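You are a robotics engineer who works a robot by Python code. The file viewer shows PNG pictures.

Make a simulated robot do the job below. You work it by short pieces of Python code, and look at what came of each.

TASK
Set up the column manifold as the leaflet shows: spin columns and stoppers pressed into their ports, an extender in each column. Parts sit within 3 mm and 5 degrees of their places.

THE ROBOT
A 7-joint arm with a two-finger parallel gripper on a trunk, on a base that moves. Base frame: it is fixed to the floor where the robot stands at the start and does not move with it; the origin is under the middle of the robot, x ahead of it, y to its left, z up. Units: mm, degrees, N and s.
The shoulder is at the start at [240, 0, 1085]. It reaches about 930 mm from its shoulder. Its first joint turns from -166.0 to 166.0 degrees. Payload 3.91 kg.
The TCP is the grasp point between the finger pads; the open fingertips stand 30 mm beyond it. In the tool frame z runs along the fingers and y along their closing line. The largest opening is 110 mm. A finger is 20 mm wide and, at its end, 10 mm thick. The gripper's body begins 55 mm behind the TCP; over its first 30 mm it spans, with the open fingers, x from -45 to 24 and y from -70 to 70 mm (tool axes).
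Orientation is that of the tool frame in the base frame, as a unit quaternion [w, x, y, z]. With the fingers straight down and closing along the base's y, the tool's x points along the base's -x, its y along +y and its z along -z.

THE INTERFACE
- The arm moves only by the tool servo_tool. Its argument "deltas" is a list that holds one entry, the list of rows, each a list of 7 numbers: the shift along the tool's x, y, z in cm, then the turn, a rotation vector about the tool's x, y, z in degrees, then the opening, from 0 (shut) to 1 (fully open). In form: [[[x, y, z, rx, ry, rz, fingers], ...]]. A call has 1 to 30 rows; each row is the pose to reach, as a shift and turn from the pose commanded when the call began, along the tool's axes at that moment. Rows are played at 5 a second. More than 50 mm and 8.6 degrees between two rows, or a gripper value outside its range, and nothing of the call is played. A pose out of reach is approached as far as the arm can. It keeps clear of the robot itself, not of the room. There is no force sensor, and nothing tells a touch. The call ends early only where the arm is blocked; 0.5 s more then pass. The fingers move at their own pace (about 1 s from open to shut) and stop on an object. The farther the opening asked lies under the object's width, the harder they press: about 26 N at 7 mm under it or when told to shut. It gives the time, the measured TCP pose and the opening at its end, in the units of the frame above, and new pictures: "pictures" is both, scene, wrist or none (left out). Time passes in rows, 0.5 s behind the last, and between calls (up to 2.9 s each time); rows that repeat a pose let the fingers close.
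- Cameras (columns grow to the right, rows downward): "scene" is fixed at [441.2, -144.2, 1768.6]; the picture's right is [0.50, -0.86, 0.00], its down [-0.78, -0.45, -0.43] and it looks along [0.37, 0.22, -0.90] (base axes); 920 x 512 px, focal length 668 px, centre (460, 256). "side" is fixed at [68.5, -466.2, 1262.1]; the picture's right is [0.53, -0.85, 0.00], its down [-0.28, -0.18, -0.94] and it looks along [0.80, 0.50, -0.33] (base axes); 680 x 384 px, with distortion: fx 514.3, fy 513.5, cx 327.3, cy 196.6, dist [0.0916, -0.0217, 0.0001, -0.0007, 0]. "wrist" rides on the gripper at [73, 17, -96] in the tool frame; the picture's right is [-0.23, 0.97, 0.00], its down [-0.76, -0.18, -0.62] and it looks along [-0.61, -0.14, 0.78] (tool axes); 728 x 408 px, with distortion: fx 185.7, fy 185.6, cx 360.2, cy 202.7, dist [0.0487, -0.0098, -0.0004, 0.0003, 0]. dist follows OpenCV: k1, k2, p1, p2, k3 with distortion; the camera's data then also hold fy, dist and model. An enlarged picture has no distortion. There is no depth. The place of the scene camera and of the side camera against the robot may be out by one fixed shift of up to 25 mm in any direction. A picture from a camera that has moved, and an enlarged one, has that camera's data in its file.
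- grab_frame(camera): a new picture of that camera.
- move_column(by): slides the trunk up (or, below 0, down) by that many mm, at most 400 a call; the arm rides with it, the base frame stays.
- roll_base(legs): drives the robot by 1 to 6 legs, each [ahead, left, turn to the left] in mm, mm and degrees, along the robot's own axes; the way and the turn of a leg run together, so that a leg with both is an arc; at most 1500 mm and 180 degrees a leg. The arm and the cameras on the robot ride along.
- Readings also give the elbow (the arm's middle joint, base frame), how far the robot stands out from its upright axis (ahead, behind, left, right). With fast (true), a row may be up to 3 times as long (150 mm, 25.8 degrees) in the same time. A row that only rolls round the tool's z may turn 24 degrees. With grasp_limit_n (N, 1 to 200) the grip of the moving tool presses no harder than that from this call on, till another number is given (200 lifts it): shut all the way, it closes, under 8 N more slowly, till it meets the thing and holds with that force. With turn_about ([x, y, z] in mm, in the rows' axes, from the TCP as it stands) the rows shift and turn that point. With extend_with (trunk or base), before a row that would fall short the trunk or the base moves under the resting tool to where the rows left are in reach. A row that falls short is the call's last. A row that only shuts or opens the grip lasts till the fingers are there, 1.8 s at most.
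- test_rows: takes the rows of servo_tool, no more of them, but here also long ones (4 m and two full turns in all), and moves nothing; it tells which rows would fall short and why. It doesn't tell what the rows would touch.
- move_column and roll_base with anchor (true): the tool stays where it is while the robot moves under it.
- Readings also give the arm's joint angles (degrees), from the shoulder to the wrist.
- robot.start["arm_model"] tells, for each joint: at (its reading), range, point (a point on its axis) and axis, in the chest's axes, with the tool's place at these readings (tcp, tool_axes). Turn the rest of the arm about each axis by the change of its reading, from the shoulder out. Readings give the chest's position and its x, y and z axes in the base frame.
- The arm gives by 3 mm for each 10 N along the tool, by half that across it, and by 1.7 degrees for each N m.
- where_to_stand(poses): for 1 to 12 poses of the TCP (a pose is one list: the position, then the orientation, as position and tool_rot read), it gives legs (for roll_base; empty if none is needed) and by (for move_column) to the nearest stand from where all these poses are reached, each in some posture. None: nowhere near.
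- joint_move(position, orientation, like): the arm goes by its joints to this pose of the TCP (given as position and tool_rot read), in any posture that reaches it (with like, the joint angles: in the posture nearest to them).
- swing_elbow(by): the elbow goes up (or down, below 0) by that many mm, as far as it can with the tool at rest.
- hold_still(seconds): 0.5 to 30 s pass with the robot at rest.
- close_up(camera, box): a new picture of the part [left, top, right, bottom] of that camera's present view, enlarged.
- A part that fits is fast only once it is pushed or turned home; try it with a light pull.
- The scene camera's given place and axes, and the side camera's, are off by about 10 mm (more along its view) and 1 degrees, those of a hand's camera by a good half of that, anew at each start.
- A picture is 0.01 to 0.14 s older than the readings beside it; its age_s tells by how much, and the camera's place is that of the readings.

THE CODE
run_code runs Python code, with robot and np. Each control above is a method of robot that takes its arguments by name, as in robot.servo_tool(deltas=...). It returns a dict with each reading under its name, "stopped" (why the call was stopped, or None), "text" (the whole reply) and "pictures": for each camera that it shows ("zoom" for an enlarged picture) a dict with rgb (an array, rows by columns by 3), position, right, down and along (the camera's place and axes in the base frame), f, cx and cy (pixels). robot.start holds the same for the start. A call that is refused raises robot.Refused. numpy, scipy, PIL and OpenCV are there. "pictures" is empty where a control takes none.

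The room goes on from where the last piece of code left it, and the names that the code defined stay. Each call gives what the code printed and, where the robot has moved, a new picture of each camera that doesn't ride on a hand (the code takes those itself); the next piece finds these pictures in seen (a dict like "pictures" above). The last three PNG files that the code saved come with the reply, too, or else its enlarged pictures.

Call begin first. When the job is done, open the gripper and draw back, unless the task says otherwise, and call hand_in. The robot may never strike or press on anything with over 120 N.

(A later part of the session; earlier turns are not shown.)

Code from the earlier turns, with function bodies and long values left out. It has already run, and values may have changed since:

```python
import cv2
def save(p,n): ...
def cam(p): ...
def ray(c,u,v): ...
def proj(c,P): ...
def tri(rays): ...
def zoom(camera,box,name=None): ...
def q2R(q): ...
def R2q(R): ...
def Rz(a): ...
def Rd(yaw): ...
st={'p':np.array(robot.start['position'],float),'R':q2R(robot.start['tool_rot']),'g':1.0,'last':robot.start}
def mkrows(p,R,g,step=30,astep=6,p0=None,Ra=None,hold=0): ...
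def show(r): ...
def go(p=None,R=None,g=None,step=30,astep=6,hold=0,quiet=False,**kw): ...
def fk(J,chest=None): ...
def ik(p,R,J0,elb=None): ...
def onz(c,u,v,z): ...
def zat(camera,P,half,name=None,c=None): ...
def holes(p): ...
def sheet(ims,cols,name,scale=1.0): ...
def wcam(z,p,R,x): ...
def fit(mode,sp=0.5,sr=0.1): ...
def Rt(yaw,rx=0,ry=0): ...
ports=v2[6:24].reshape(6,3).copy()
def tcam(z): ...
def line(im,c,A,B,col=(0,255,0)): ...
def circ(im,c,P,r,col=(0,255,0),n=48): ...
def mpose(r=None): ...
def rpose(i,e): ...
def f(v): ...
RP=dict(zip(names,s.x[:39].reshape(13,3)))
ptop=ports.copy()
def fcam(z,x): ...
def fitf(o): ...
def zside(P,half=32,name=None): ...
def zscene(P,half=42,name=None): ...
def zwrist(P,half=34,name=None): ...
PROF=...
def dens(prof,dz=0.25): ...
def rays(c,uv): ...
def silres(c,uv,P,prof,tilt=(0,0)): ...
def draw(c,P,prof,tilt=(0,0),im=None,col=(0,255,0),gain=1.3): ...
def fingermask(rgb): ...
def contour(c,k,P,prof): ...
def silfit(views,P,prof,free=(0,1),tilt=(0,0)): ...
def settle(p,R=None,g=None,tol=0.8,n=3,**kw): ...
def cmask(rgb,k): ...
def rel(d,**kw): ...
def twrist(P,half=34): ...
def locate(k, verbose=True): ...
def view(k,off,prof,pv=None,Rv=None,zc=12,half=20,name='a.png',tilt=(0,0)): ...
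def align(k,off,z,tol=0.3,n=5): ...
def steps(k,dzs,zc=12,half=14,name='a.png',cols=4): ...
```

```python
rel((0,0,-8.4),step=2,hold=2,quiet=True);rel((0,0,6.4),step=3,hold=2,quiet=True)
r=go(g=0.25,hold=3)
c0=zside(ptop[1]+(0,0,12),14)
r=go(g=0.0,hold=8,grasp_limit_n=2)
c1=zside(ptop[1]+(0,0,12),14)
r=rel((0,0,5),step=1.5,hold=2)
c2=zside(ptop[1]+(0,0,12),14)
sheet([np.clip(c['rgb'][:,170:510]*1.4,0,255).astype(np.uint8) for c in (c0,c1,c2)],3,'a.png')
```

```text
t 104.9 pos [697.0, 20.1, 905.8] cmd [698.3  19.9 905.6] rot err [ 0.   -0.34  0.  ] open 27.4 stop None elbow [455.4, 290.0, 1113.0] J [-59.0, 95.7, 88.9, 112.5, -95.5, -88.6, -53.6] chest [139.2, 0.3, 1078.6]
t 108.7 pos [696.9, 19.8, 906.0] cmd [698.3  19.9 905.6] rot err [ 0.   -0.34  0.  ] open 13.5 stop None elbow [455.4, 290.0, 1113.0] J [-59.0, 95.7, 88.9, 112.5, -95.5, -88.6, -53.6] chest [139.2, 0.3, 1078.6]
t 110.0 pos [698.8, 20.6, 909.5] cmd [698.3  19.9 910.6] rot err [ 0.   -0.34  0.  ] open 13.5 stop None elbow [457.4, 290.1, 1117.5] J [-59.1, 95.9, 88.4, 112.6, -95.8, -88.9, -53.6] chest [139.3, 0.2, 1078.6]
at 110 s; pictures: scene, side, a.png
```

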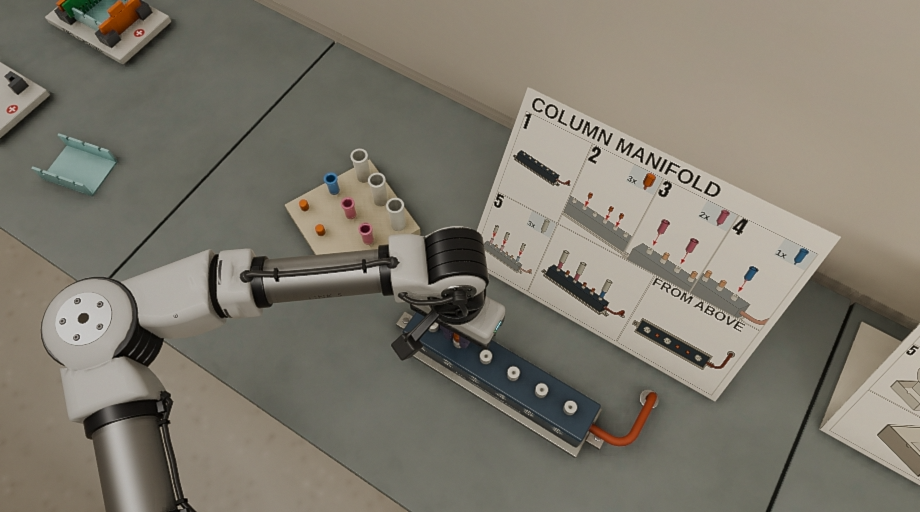

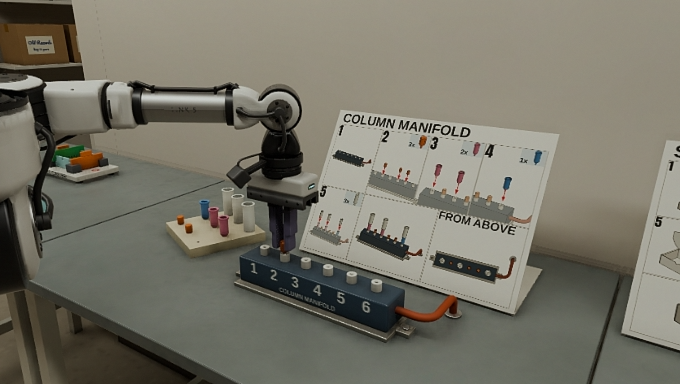

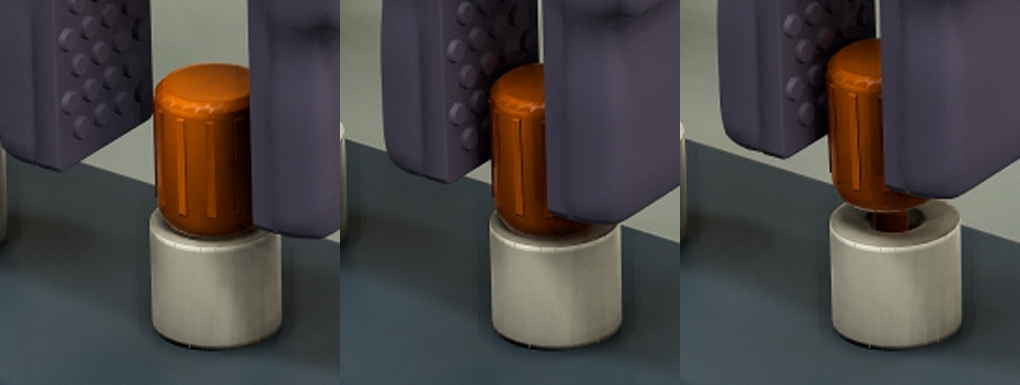

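```python
r=go(g=0.0,hold=4,grasp_limit_n=200)
def sidez(k,zc=12,half=14): 
    c=zside(ptop[k]+(0,0,zc),half);return c
def shift(a,b,box):
    x0,y0,x1,y1=box
    A=cv2.cvtColor(a['rgb'],cv2.COLOR_RGB2GRAY).astype(np.float32);B=cv2.cvtColor(b['rgb'],cv2.COLOR_RGB2GRAY).astype(np.float32)
    m=cv2.matchTemplate(B,A[y0:y1,x0:x1],cv2.TM_CCOEFF_NORMED);j,i=np.unravel_index(m.argmax(),m.shape)
    dy=0.5*(m[j-1,i]-m[j+1,i])/(m[j-1,i]-2*m[j,i]+m[j+1,i]) if 0<j<m.shape[0]-1 else 0
    return i-x0,j+dy-y0
ref=sidez(1);s_=ref['f']/((ptop[1]-ref['position'])@ref['along']);print(s_)
kz=(proj(ref,ptop[1]+(0,0,9))-proj(ref,ptop[1]+(0,0,10)))[1];print(kz)
def probe(dzs,k=1):
    ims=[]
    for dz in dzs:
        r=rel((0,0,dz),step=1.5,hold=2,quiet=True);c=sidez(k)
        a=shift(ref,c,(215,90,300,175));b=shift(ref,c,(322,50,368,190))
        print('cmd %.1f'%st['p'][2],'finger dz %.2f du %d'%(-a[1]/kz,a[0]),'part dz %.2f du %d'%(-b[1]/kz,b[0]),'read',r['position'],'chest',r['chest position'][2],r['stopped'])
        ims.append(np.clip(c['rgb'][:,170:510]*1.4,0,255).astype(np.uint8))
        if r['stopped']: break
    sheet(ims[-8:],4,'a.png')
probe([0.7,0.7,-0.7,-0.7,-0.7,-0.7,-0.7,0.7,0.7,0.7,0.7,-2,-2,-2,-2,-2,-2,-2,-2,-2])
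```

```text
t 111.1 pos [698.9, 20.3, 909.6] cmd [698.3  19.9 910.6] rot err [ 0.   -0.23  0.  ] open 12.4 stop None elbow [455.3, 288.5, 1116.6] J [-59.0, 95.9, 88.5, 112.5, -95.9, -89.0, -53.6] chest [139.2, 0.3, 1078.6]
8.090325289137565
7.399841072342497
cmd 911.3 finger dz 1.16 du -2 part dz 1.29 du -2 read [698.3, 19.3, 911.8] chest 1078.6 None
cmd 912.0 finger dz 1.70 du -3 part dz 1.81 du -2 read [697.2, 20.4, 911.5] chest 1078.5 None
cmd 911.3 finger dz 0.99 du -1 part dz 1.13 du -1 read [697.2, 21.0, 912.0] chest 1078.6 None
cmd 910.6 finger dz 0.78 du -1 part dz 0.92 du -1 read [697.2, 20.9, 911.9] chest 1078.6 None
cmd 909.9 finger dz -0.10 du 0 part dz -0.14 du 0 read [698.1, 20.4, 909.3] chest 1078.6 None
cmd 909.2 finger dz -0.13 du 0 part dz -0.17 du 0 read [698.0, 20.4, 909.3] chest 1078.6 None
cmd 908.5 finger dz -11.88 du 106 part dz -1.73 du 1 read [697.4, 19.4, 908.1] chest 1078.6 None
cmd 909.2 finger dz -11.91 du 107 part dz -1.75 du 2 read [697.6, 19.4, 908.0] chest 1078.6 None
cmd 909.9 finger dz -0.32 du 3 part dz -0.39 du 3 read [697.7, 20.3, 910.3] chest 1078.6 None
cmd 910.6 finger dz 0.46 du 3 part dz 0.54 du 3 read [698.2, 19.7, 910.9] chest 1078.6 None
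cmd 911.3 finger dz 1.33 du -2 part dz 1.44 du -1 read [697.9, 21.0, 911.6] chest 1078.6 None
cmd 909.3 finger dz -0.84 du -1 part dz -0.89 du -1 read [697.4, 20.2, 907.8] chest 1078.6 None
cmd 907.3 finger dz -11.98 du 107 part dz -3.31 du 3 read [698.1, 19.5, 907.0] chest 1078.5 None
cmd 905.3 finger dz -12.02 du 108 part dz -3.44 du 4 read [698.1, 19.4, 906.9] chest 1078.6 None
cmd 903.3 finger dz -12.02 du 108 part dz -3.49 du 4 read [698.0, 19.3, 906.9] chest 1078.7 None
cmd 901.3 finger dz -12.02 du 108 part dz -3.53 du 4 read [698.0, 19.3, 906.9] chest 1078.8 None
cmd 899.3 finger dz -12.02 du 108 part dz -3.55 du 5 read [698.0, 19.3, 906.9] chest 1078.8 None
cmd 897.3 finger dz -12.03 du 108 part dz -3.48 du 6 read [698.1, 20.0, 906.5] chest 1078.0 None
cmd 895.3 finger dz -12.00 du 108 part dz -3.45 du 7 read [698.2, 19.8, 906.1] chest 1078.0 None
cmd 893.3 finger dz -11.90 du 105 part dz -3.47 du 8 read [697.9, 19.1, 903.8] chest 1078.0 None
at 127 s; pictures: scene, side, a.png
```

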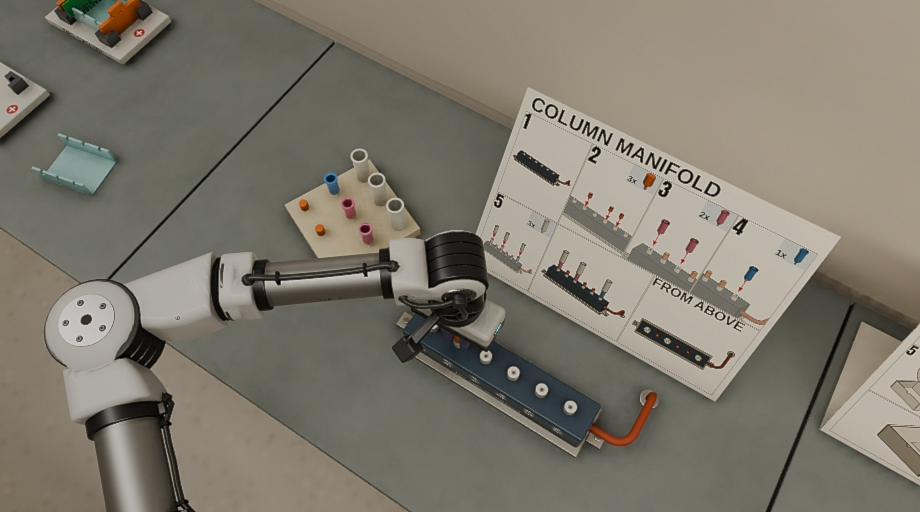

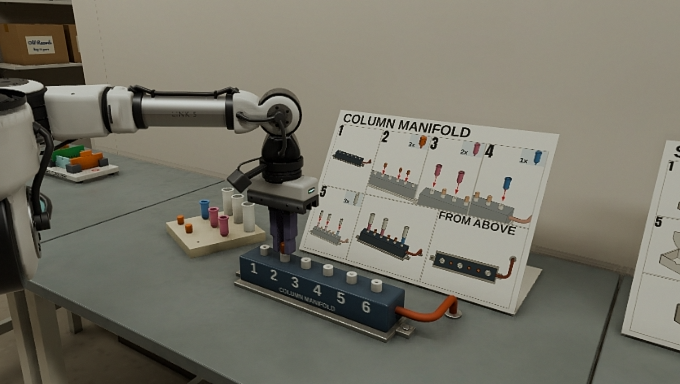

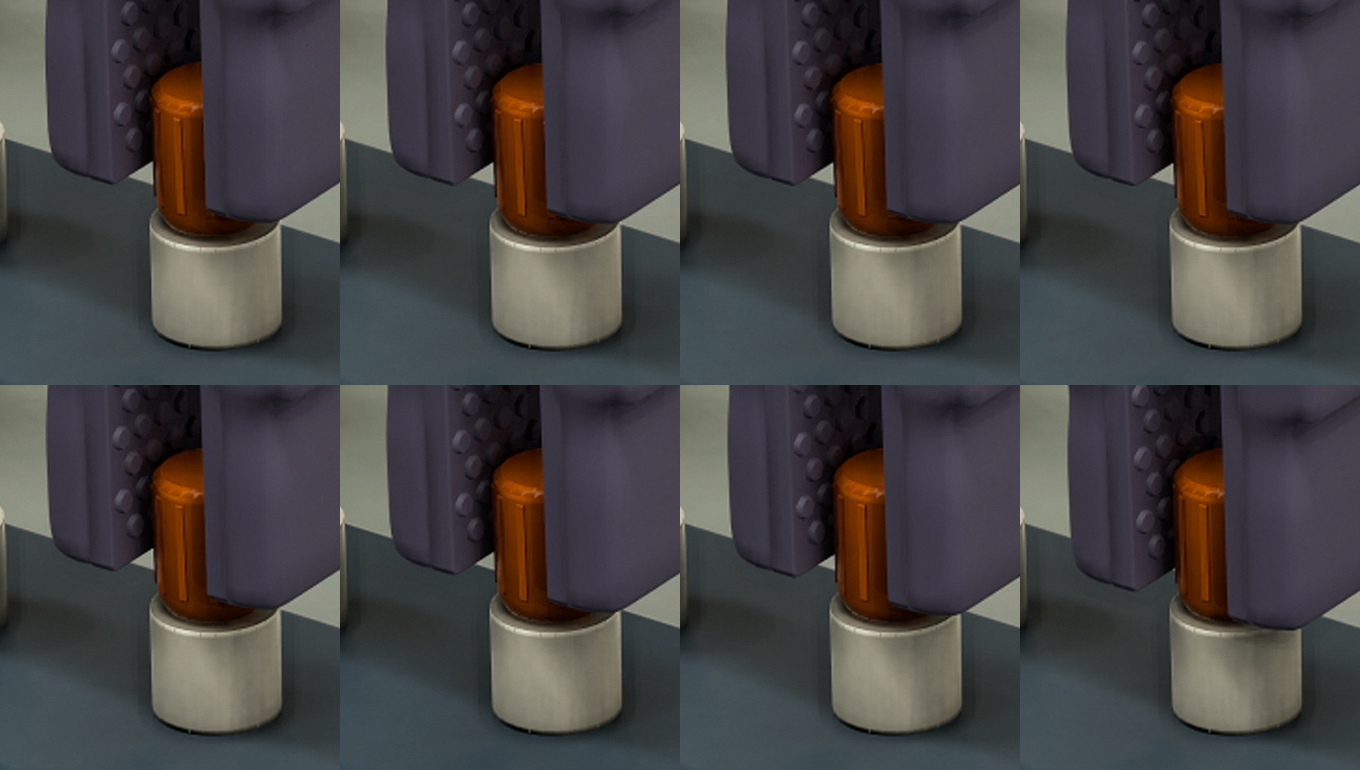

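```python
rel((0,0,9),step=3,hold=2,quiet=True)
ref=sidez(1)
def probe(dzs,k=1,stop=None):
    ims=[]
    for dz in dzs:
        r=rel((0,0,dz),step=1.5,hold=2,quiet=True);c=sidez(k)
        a=shift(ref,c,(215,130,315,205));b=shift(ref,c,(324,55,372,215))
        print('cmd %.1f'%st['p'][2],'finger dz %.2f du %d'%(-a[1]/kz,a[0]),'part dz %.2f du %d'%(-b[1]/kz,b[0]),'read',r['position'],'chest',r['chest position'][2],r['stopped'])
        ims.append(np.clip(c['rgb'][:,170:510]*1.4,0,255).astype(np.uint8))
        if r['stopped'] or (stop and -b[1]/kz>stop): break
    sheet(ims[-8:],4,'a.png')
probe([0.5]*14,stop=2.0)
```

```text
cmd 902.8 finger dz 0.00 du 0 part dz 0.02 du 0 read [698.2, 19.1, 903.8] chest 1078.2 None
cmd 903.3 finger dz 0.03 du 0 part dz 0.04 du 0 read [698.2, 19.1, 903.8] chest 1078.3 None
cmd 903.8 finger dz 0.01 du 0 part dz 0.02 du 0 read [698.2, 19.0, 903.8] chest 1078.3 None
cmd 904.3 finger dz 0.03 du 0 part dz 0.05 du 0 read [698.3, 19.1, 903.8] chest 1078.2 None
cmd 904.8 finger dz 0.04 du 0 part dz 0.04 du 0 read [698.3, 19.1, 903.8] chest 1078.1 None
cmd 905.3 finger dz 0.05 du 0 part dz 0.07 du 0 read [698.4, 19.1, 903.8] chest 1078.2 None
cmd 905.8 finger dz 0.05 du 0 part dz 0.06 du 0 read [698.4, 19.1, 903.8] chest 1078.2 None
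cmd 906.3 finger dz 0.05 du 0 part dz 0.06 du 0 read [698.4, 19.1, 903.8] chest 1078.2 None
cmd 906.8 finger dz 0.07 du 0 part dz 0.08 du 0 read [698.4, 19.1, 903.8] chest 1078.2 None
cmd 907.3 finger dz 3.52 du -1 part dz 3.48 du 0 read [697.7, 20.9, 907.2] chest 1078.3 None
at 135 s; pictures: scene, side, a.png
```

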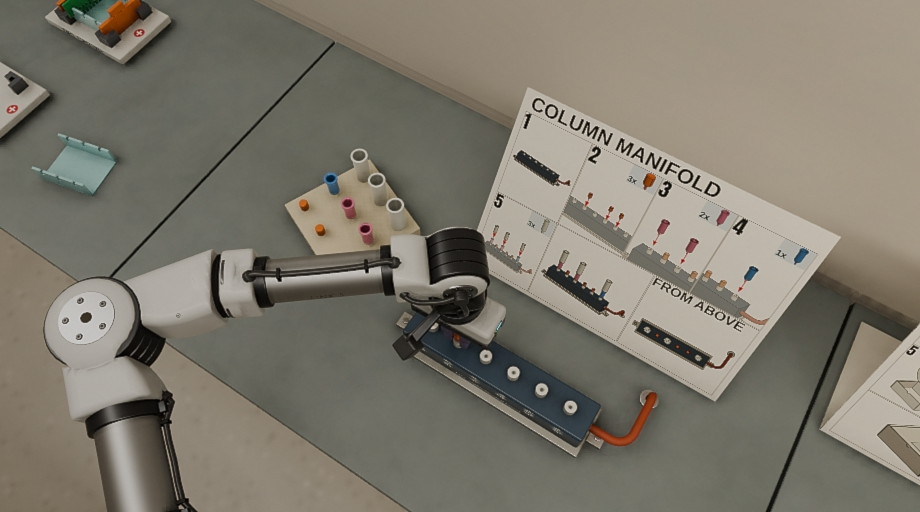

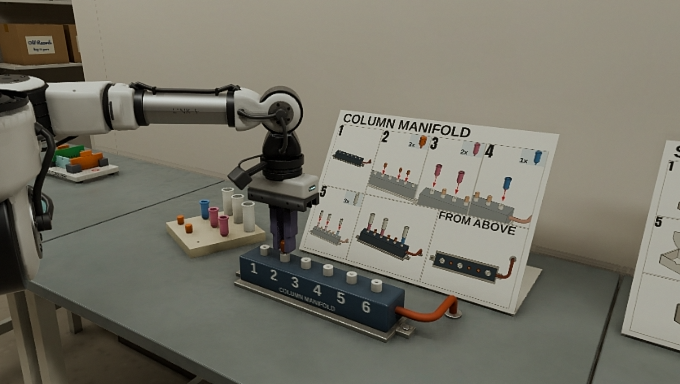

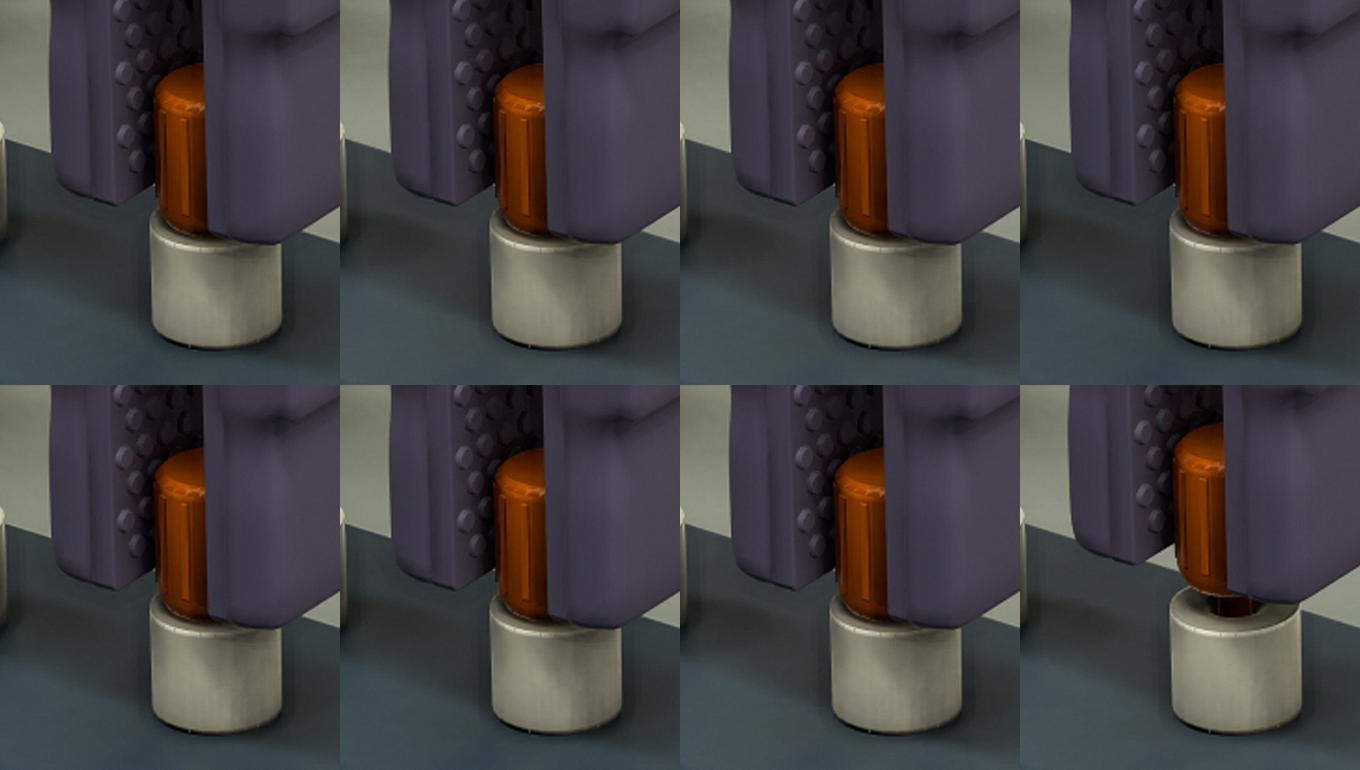

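```python
probe([-2,-1,-1,-6.5,7,1,0.7,0.7],stop=5)
```

```text
cmd 905.3 finger dz 1.79 du -1 part dz 1.79 du 0 read [697.5, 19.4, 905.2] chest 1078.2 None
cmd 904.3 finger dz 0.04 du 0 part dz 0.06 du 0 read [697.5, 19.4, 904.7] chest 1078.2 None
cmd 903.3 finger dz -0.42 du 0 part dz -0.49 du 0 read [698.5, 20.0, 903.8] chest 1078.3 None
cmd 896.8 finger dz -0.49 du -2 part dz -0.53 du -2 read [698.4, 20.3, 903.7] chest 1078.7 None
cmd 903.8 finger dz -0.22 du -4 part dz -0.27 du -4 read [698.0, 19.8, 903.9] chest 1077.8 None
cmd 904.8 finger dz 0.60 du -3 part dz 0.66 du -2 read [698.9, 19.8, 904.1] chest 1077.9 None
cmd 905.5 finger dz 1.55 du -4 part dz 1.60 du -4 read [698.1, 20.2, 905.1] chest 1077.9 None
cmd 906.2 finger dz 1.72 du -5 part dz 1.75 du -4 read [698.0, 20.2, 905.3] chest 1077.9 None
at 143 s; pictures: scene, side, a.png
```

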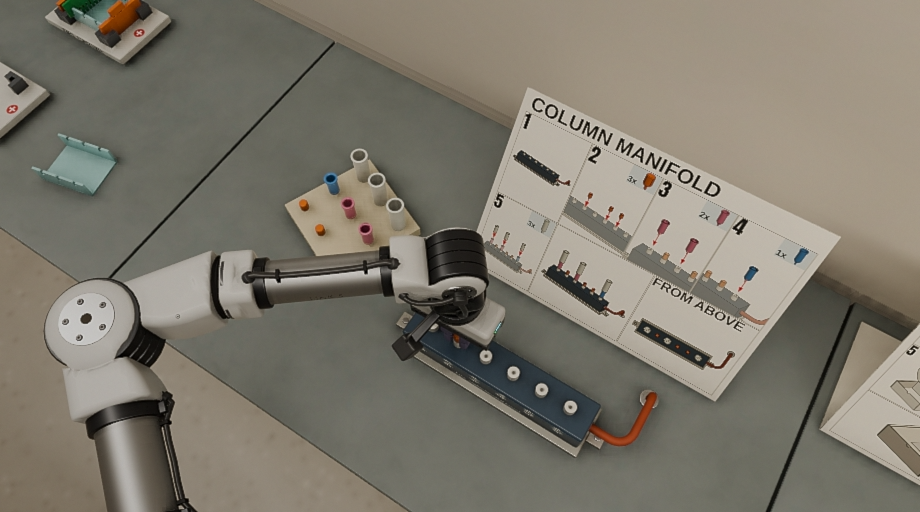

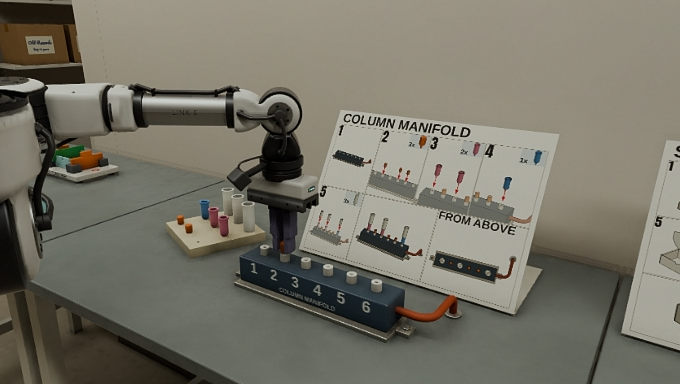

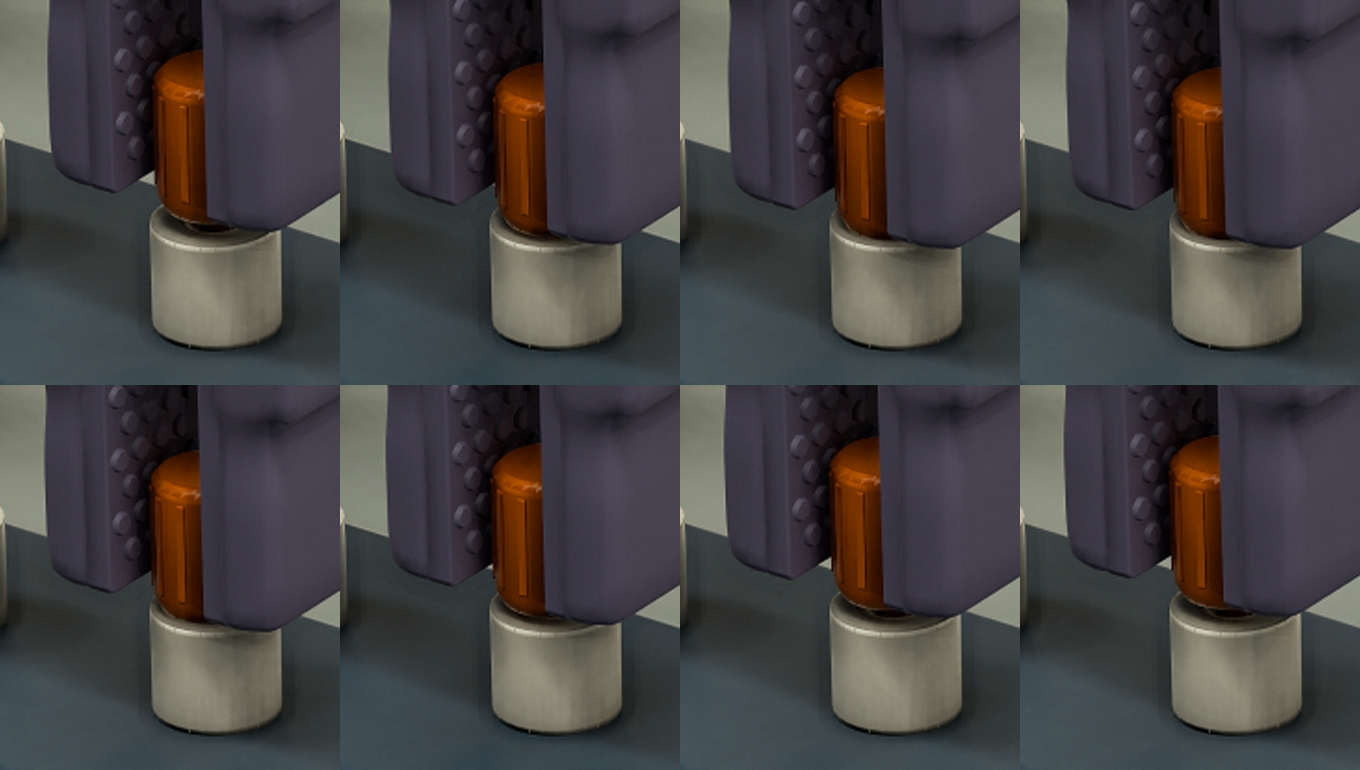

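```python
rel((0,0,5.6),step=2,hold=2,quiet=True)
probe([-4,-2,-1,-1,-1,-2,-4,7,0.8,0.7,0.4],stop=None)
```

```text
cmd 907.8 finger dz 4.66 du -4 part dz 4.66 du -3 read [698.5, 20.6, 908.7] chest 1077.9 None
cmd 905.8 finger dz 2.34 du -4 part dz 2.36 du -3 read [697.9, 20.5, 905.8] chest 1077.9 None
cmd 904.8 finger dz 1.39 du -2 part dz 1.44 du -2 read [698.3, 20.5, 904.8] chest 1077.9 None
cmd 903.8 finger dz 0.03 du 0 part dz 0.03 du 0 read [698.6, 19.6, 904.5] chest 1078.0 None
cmd 902.8 finger dz 0.04 du 0 part dz 0.05 du 0 read [698.6, 19.6, 904.5] chest 1078.0 None
cmd 900.8 finger dz -0.02 du 0 part dz -0.02 du 0 read [698.4, 19.6, 904.5] chest 1082.8 None
cmd 896.8 finger dz -0.04 du 0 part dz -0.04 du 0 read [698.3, 19.6, 904.5] chest 1082.9 None
cmd 903.8 finger dz 0.04 du 0 part dz 0.05 du 0 read [698.6, 19.6, 904.5] chest 1082.6 None
cmd 904.6 finger dz 0.05 du 0 part dz 0.06 du 0 read [698.6, 19.6, 904.5] chest 1082.6 None
cmd 905.3 finger dz 0.06 du 0 part dz 0.06 du 0 read [698.7, 19.6, 904.5] chest 1082.0 None
cmd 905.7 finger dz 0.04 du 0 part dz 0.04 du 0 read [698.6, 19.5, 904.5] chest 1082.0 None
at 154 s; pictures: scene, side, a.png
```

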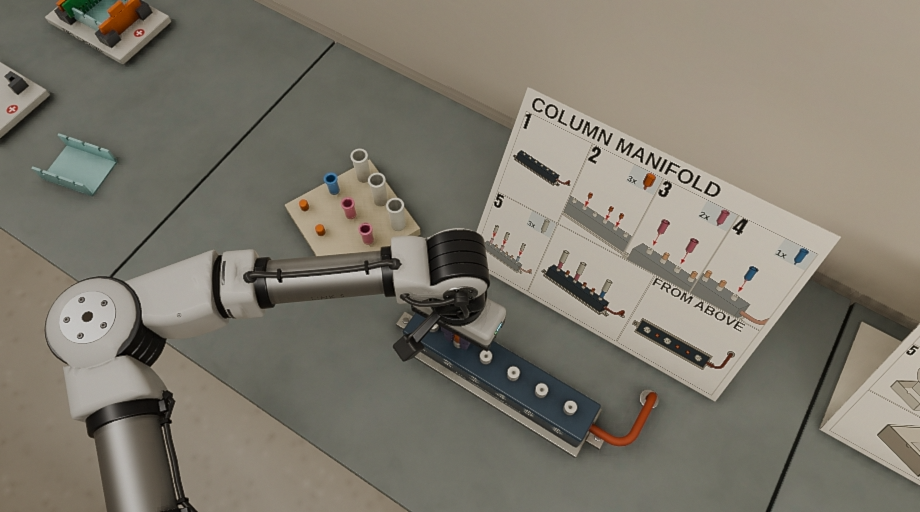

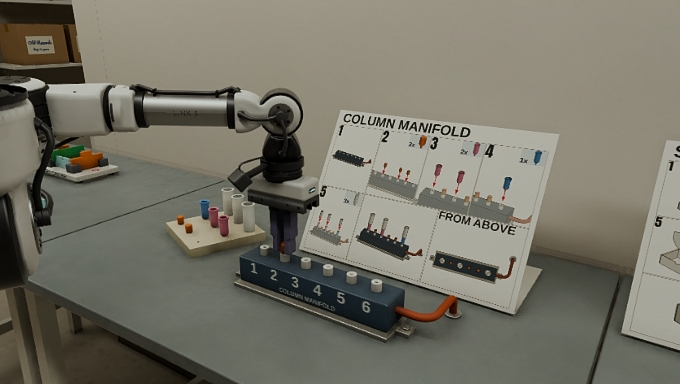

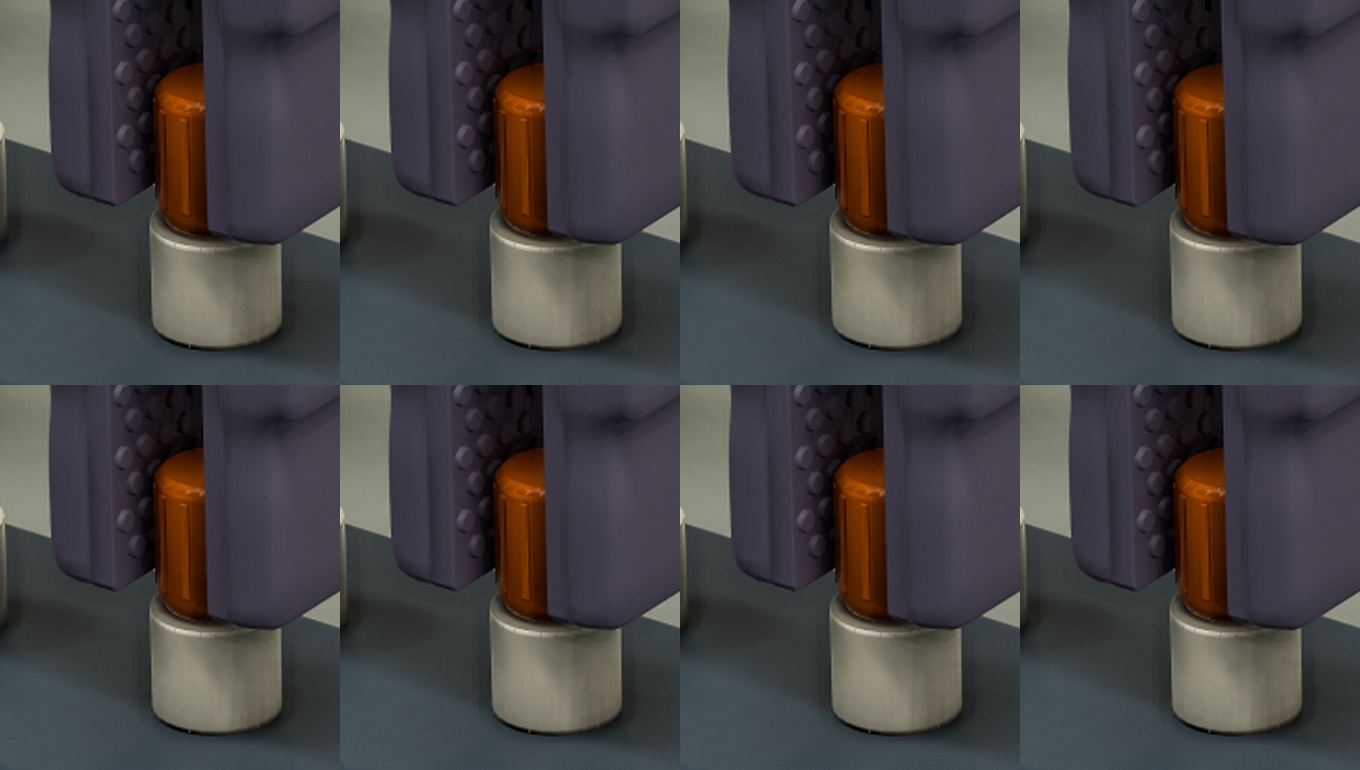

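```python
probe([-5,3])
r=go(g=0.31,hold=3)
rel((0,0,25),step=8,quiet=True)
c=sidez(1);print('after release',shift(ref,c,(324,55,372,215)));seat_o=c
rel((0,0,35),quiet=True)
def goto_part(key,prof,kind,ztcp,g,zhi=965):
    P=RP[key]
    if st['p'][2]<zhi-1: go((st['p'][0],st['p'][1],zhi),quiet=True)
    go((P[0],P[1],max(zhi,ztcp+30)),g=g,quiet=True)
    settle((P[0],P[1],ztcp+30),step=20,n=1)
    return look_part(key,prof,kind)
def look_part(key,prof,kind,name='a.png'):
    P=RP[key];cw=zwrist(P+(0,0,-5));cd=zside(P+(0,0,5),24)
    x,e,m=silfit([(cw,contour(cw,kind,P,prof))],P,prof)
    d=x[:3]-np.array(st['last']['position']);print('part minus tcp',d.round(2),'fit',round(e,2))
    sheet([draw(cw,x[:3],prof),draw(cd,P,prof),np.clip(seat_o['rgb']*1.3,0,255).astype(np.uint8)][:2],2,name);return d
save(seat_o,'b.png')
PO=PROF['o'][:6]
RP['o2'][2]=RP['o1'][2]=838.0
d=goto_part('o2',PO,'o',855.5,0.31)
```

```text
cmd 900.7 finger dz -0.00 du 0 part dz -0.00 du 0 read [698.5, 19.5, 904.5] chest 1082.3 None
cmd 903.7 finger dz 0.00 du 0 part dz 0.01 du 0 read [698.5, 19.6, 904.5] chest 1082.1 None
t 157.1 pos [698.3, 20.6, 904.2] cmd [698.3  19.9 903.7] rot err [-0.34 -0.23  0.  ] open 34.7 stop None elbow [452.6, 289.9, 1112.4] J [-59.1, 94.7, 89.2, 112.6, -94.7, -88.7, -53.5] chest [139.7, 0.4, 1082.1]
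after release (np.int64(-281), np.float64(33.37078711390495))
t 164.4 pos [758.3, 308.2, 883.3] cmd [759.  308.  884.9] rot err [-0.34 -0.11  0.  ] open 34.7 stop None elbow [397.3, 322.6, 1088.5] J [-69.8, 92.4, 90.1, 78.0, -92.5, -90.3, -8.2] chest [140.2, -0.5, 1070.2]
part minus tcp [ -0.99  -0.36 -45.3 ] fit 0.19
at 164 s; pictures: scene, side, b.png, a.png
```

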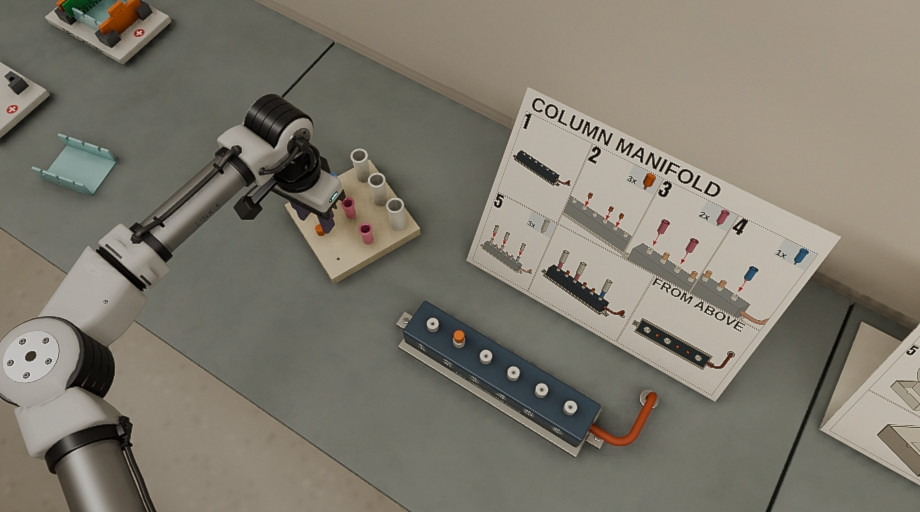

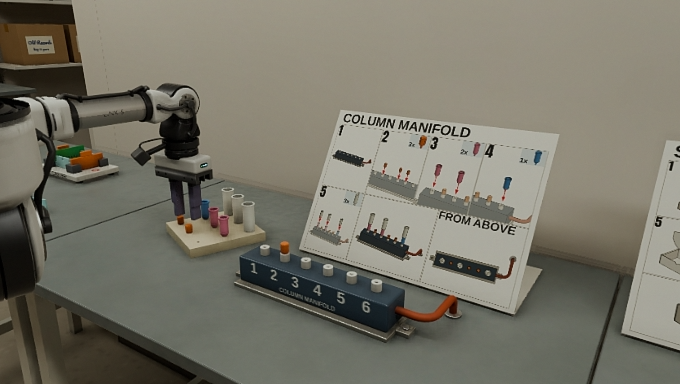

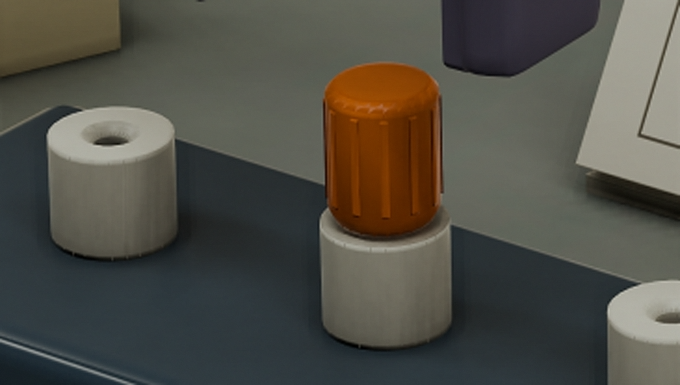

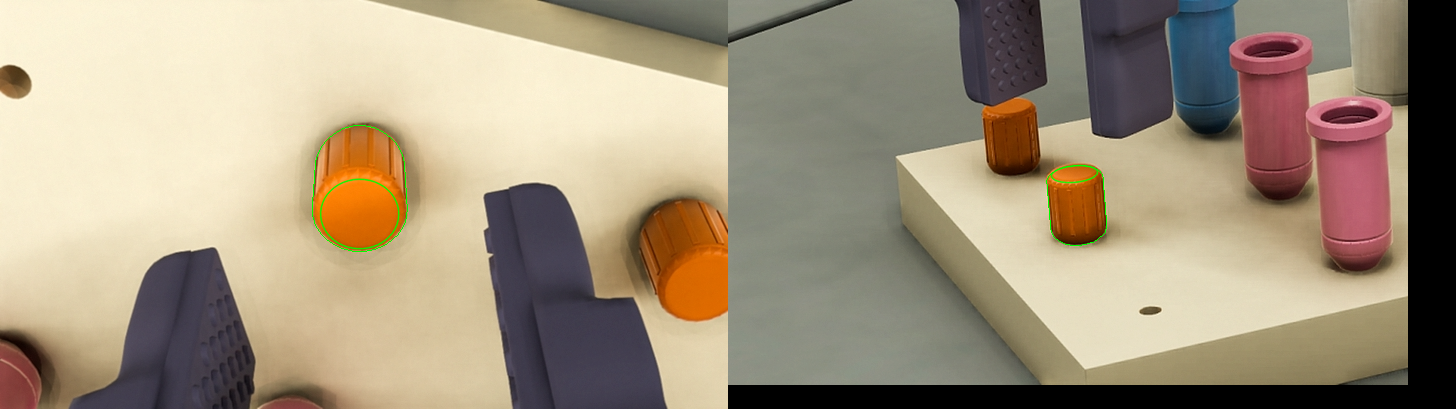

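```python
def descend_grip(key,prof,kind,ztcp,d):
    rel((d[0]*0.5,d[1],ztcp-st['p'][2]),step=8,hold=3)
    for i in range(3):
        d=look_part(key,prof,kind)
        if abs(d[1])<0.4 and abs(d[0])<1.3: break
        rel((d[0]*0.7,d[1],0),hold=3,quiet=True)
    return d
d=descend_grip('o2',PO,'o',855.3,d)
r=go(g=0.0,hold=4)
r=rel((0,0,15),step=4,quiet=True)
r=go((st['p'][0],st['p'][1],960),quiet=True)
off=np.array([d[0],0,-17.])
k=3
go((ports[k][0]-off[0],ports[k][1],955),quiet=True)
go((ports[k][0]-off[0],ports[k][1],923),step=10,hold=3)
pv,Rv=align(k,off,919)
cw,cd=view(k,off,PROF['o'],pv,Rv,name='b.png')
```

```text
t 165.9 pos [757.4, 306.8, 855.2] cmd [758.5 307.6 855.3] rot err [-0.34 -0.11  0.  ] open 34.7 stop None elbow [395.2, 328.4, 1070.6] J [-70.1, 89.9, 91.3, 78.7, -90.3, -88.5, -8.6] chest [140.2, -0.5, 1070.2]
part minus tcp [  1.3    0.82 -17.2 ] fit 0.1
part minus tcp [  0.46  -1.04 -17.8 ] fit 0.11
part minus tcp [  0.82  -0.47 -19.1 ] fit 0.14
t 170.2 pos [761.0, 307.8, 855.5] cmd [760.3 306.9 855.3] rot err [-0.34 -0.23  0.  ] open 12.4 stop None elbow [397.7, 325.9, 1066.3] J [-69.5, 89.7, 91.2, 77.8, -90.1, -88.5, -8.3] chest [140.2, -0.5, 1070.2]
t 176.8 pos [694.4, -68.9, 920.8] cmd [694.6 -68.8 923. ] rot err [-0.34 -0.11  0.  ] open 12.4 stop None elbow [505.4, 239.5, 1127.3] J [-47.8, 98.7, 87.5, 111.7, -98.9, -88.9, -64.0] chest [139.3, -0.4, 1070.5]
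err [ 0.06  0.43 -2.29]
err [ 0.04  0.45 -1.18]
err [0.16 0.9  0.08]
err [0.63 0.14 0.11]
err [-0.66 -0.61 -0.05]
tool [694.39 -68.66 919.02] part top minus port top [-0.22  0.12 30.92]
at 181 s; pictures: scene, side, a.png, b.png
```

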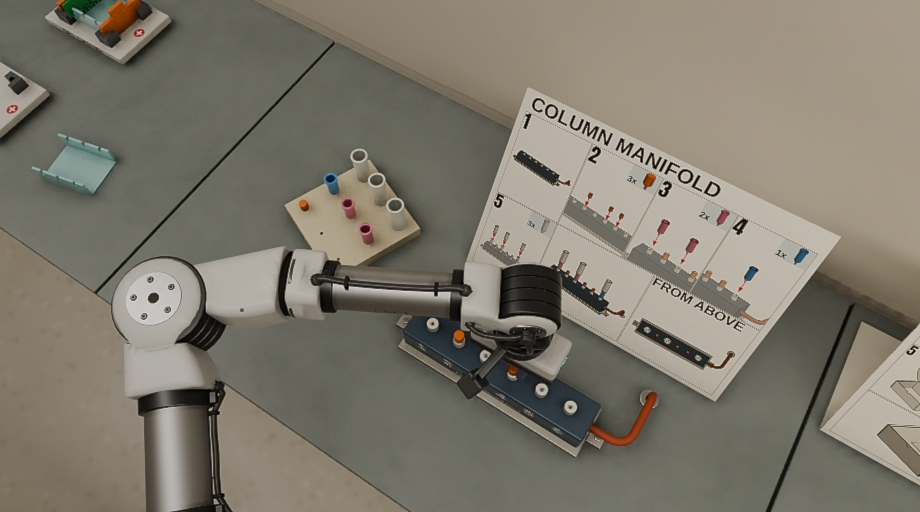

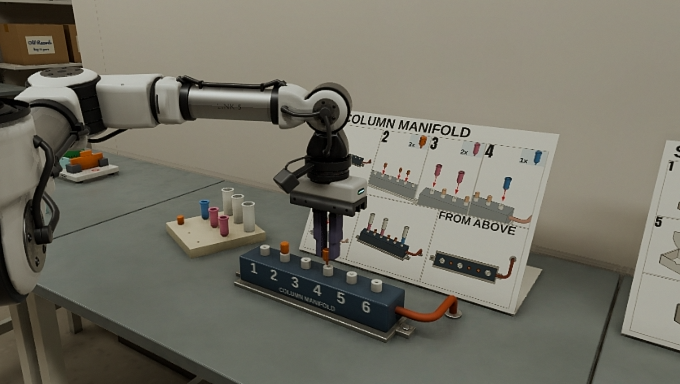

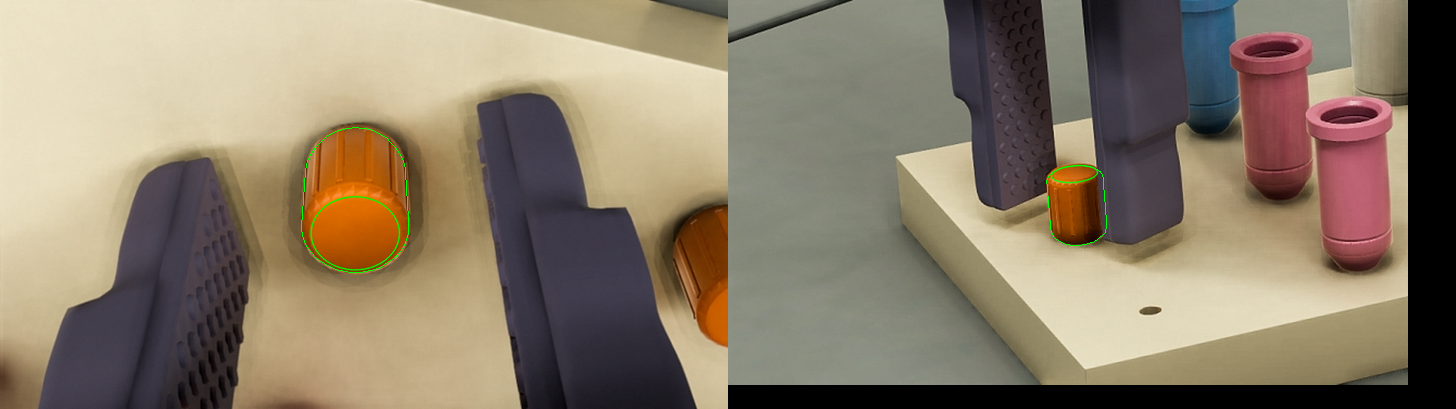

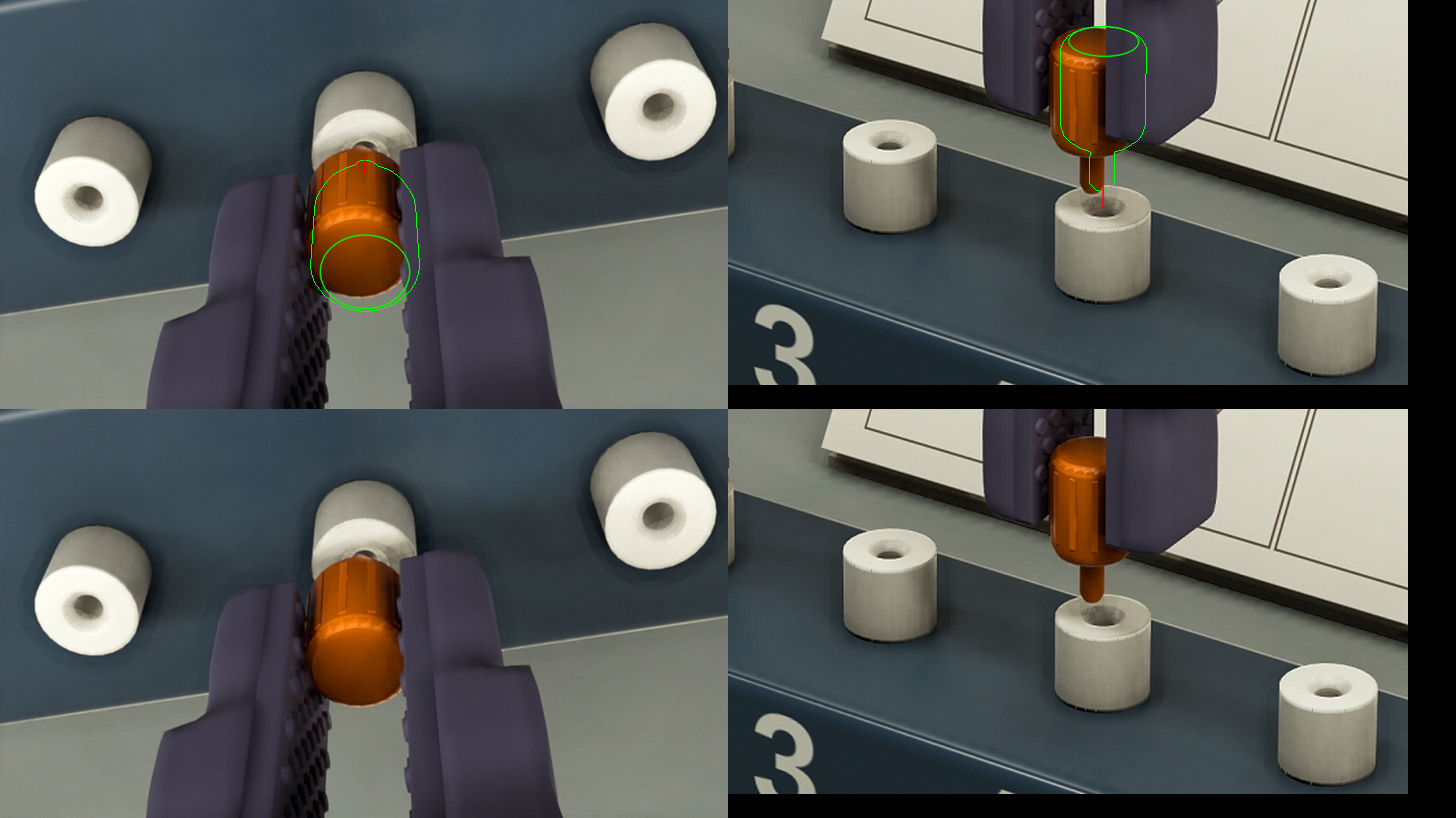

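```python
def inhand(cw,cd,pv,off,kind,prof,free=(0,1,2),tilt=(0,0)):
    P=pv+off
    for it in range(2):
        vs=[]
        for c in (cw,cd):
            uv=contour(c,kind,P,prof);rs=silres(c,uv,P,prof,tilt);uv=uv[np.abs(rs)<(3.5 if it==0 else 0.8)];vs.append((c,uv))
        x,e,m=silfit(vs,P,prof,free,tilt);P=x[:3];tilt=x[3:]
    print('in hand',(P-pv).round(2),'tilt',np.round(tilt,1),'res',round(e,2),[len(v[1]) for v in vs]);return P-pv,tilt
off,_=inhand(cw,cd,pv,np.array([-1.7,0,-17.]),'o',PROF['o'])
def align(k,off,z,tol=0.35,n=5):
    for i in range(n+1):
        pv,Rv,_=locate(k,False)
        e=np.array([ports[k][0]-off[0],ports[k][1]-off[1],z])-pv
        print('err',e.round(2))
        if (np.abs(e[:2]).max()<tol and abs(e[2])<0.9) or i==n: break
        rel(e*(1 if i==0 else 0.7),step=4,hold=3,quiet=True)
    return pv,Rv
pv,Rv=align(k,off,917.5)
cw,cd=view(k,off,PROF['o'],pv,Rv)
```

```text
in hand [ -1.83   0.36 -16.72] tilt [0. 0.] res 0.22 [206, 173]
err [ 2.88 -0.49 -1.52]
err [-0.64  0.39 -0.45]
err [-0.07 -0.48 -0.46]
err [-0.08 -0.5  -0.54]
err [-0.13 -0.5   0.73]
err [-0.12 -0.56 -0.36]
tool [697.37 -68.58 917.86] part top minus port top [ 0.12  0.56 30.03]
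at 186 s; pictures: scene, side, a.png
```

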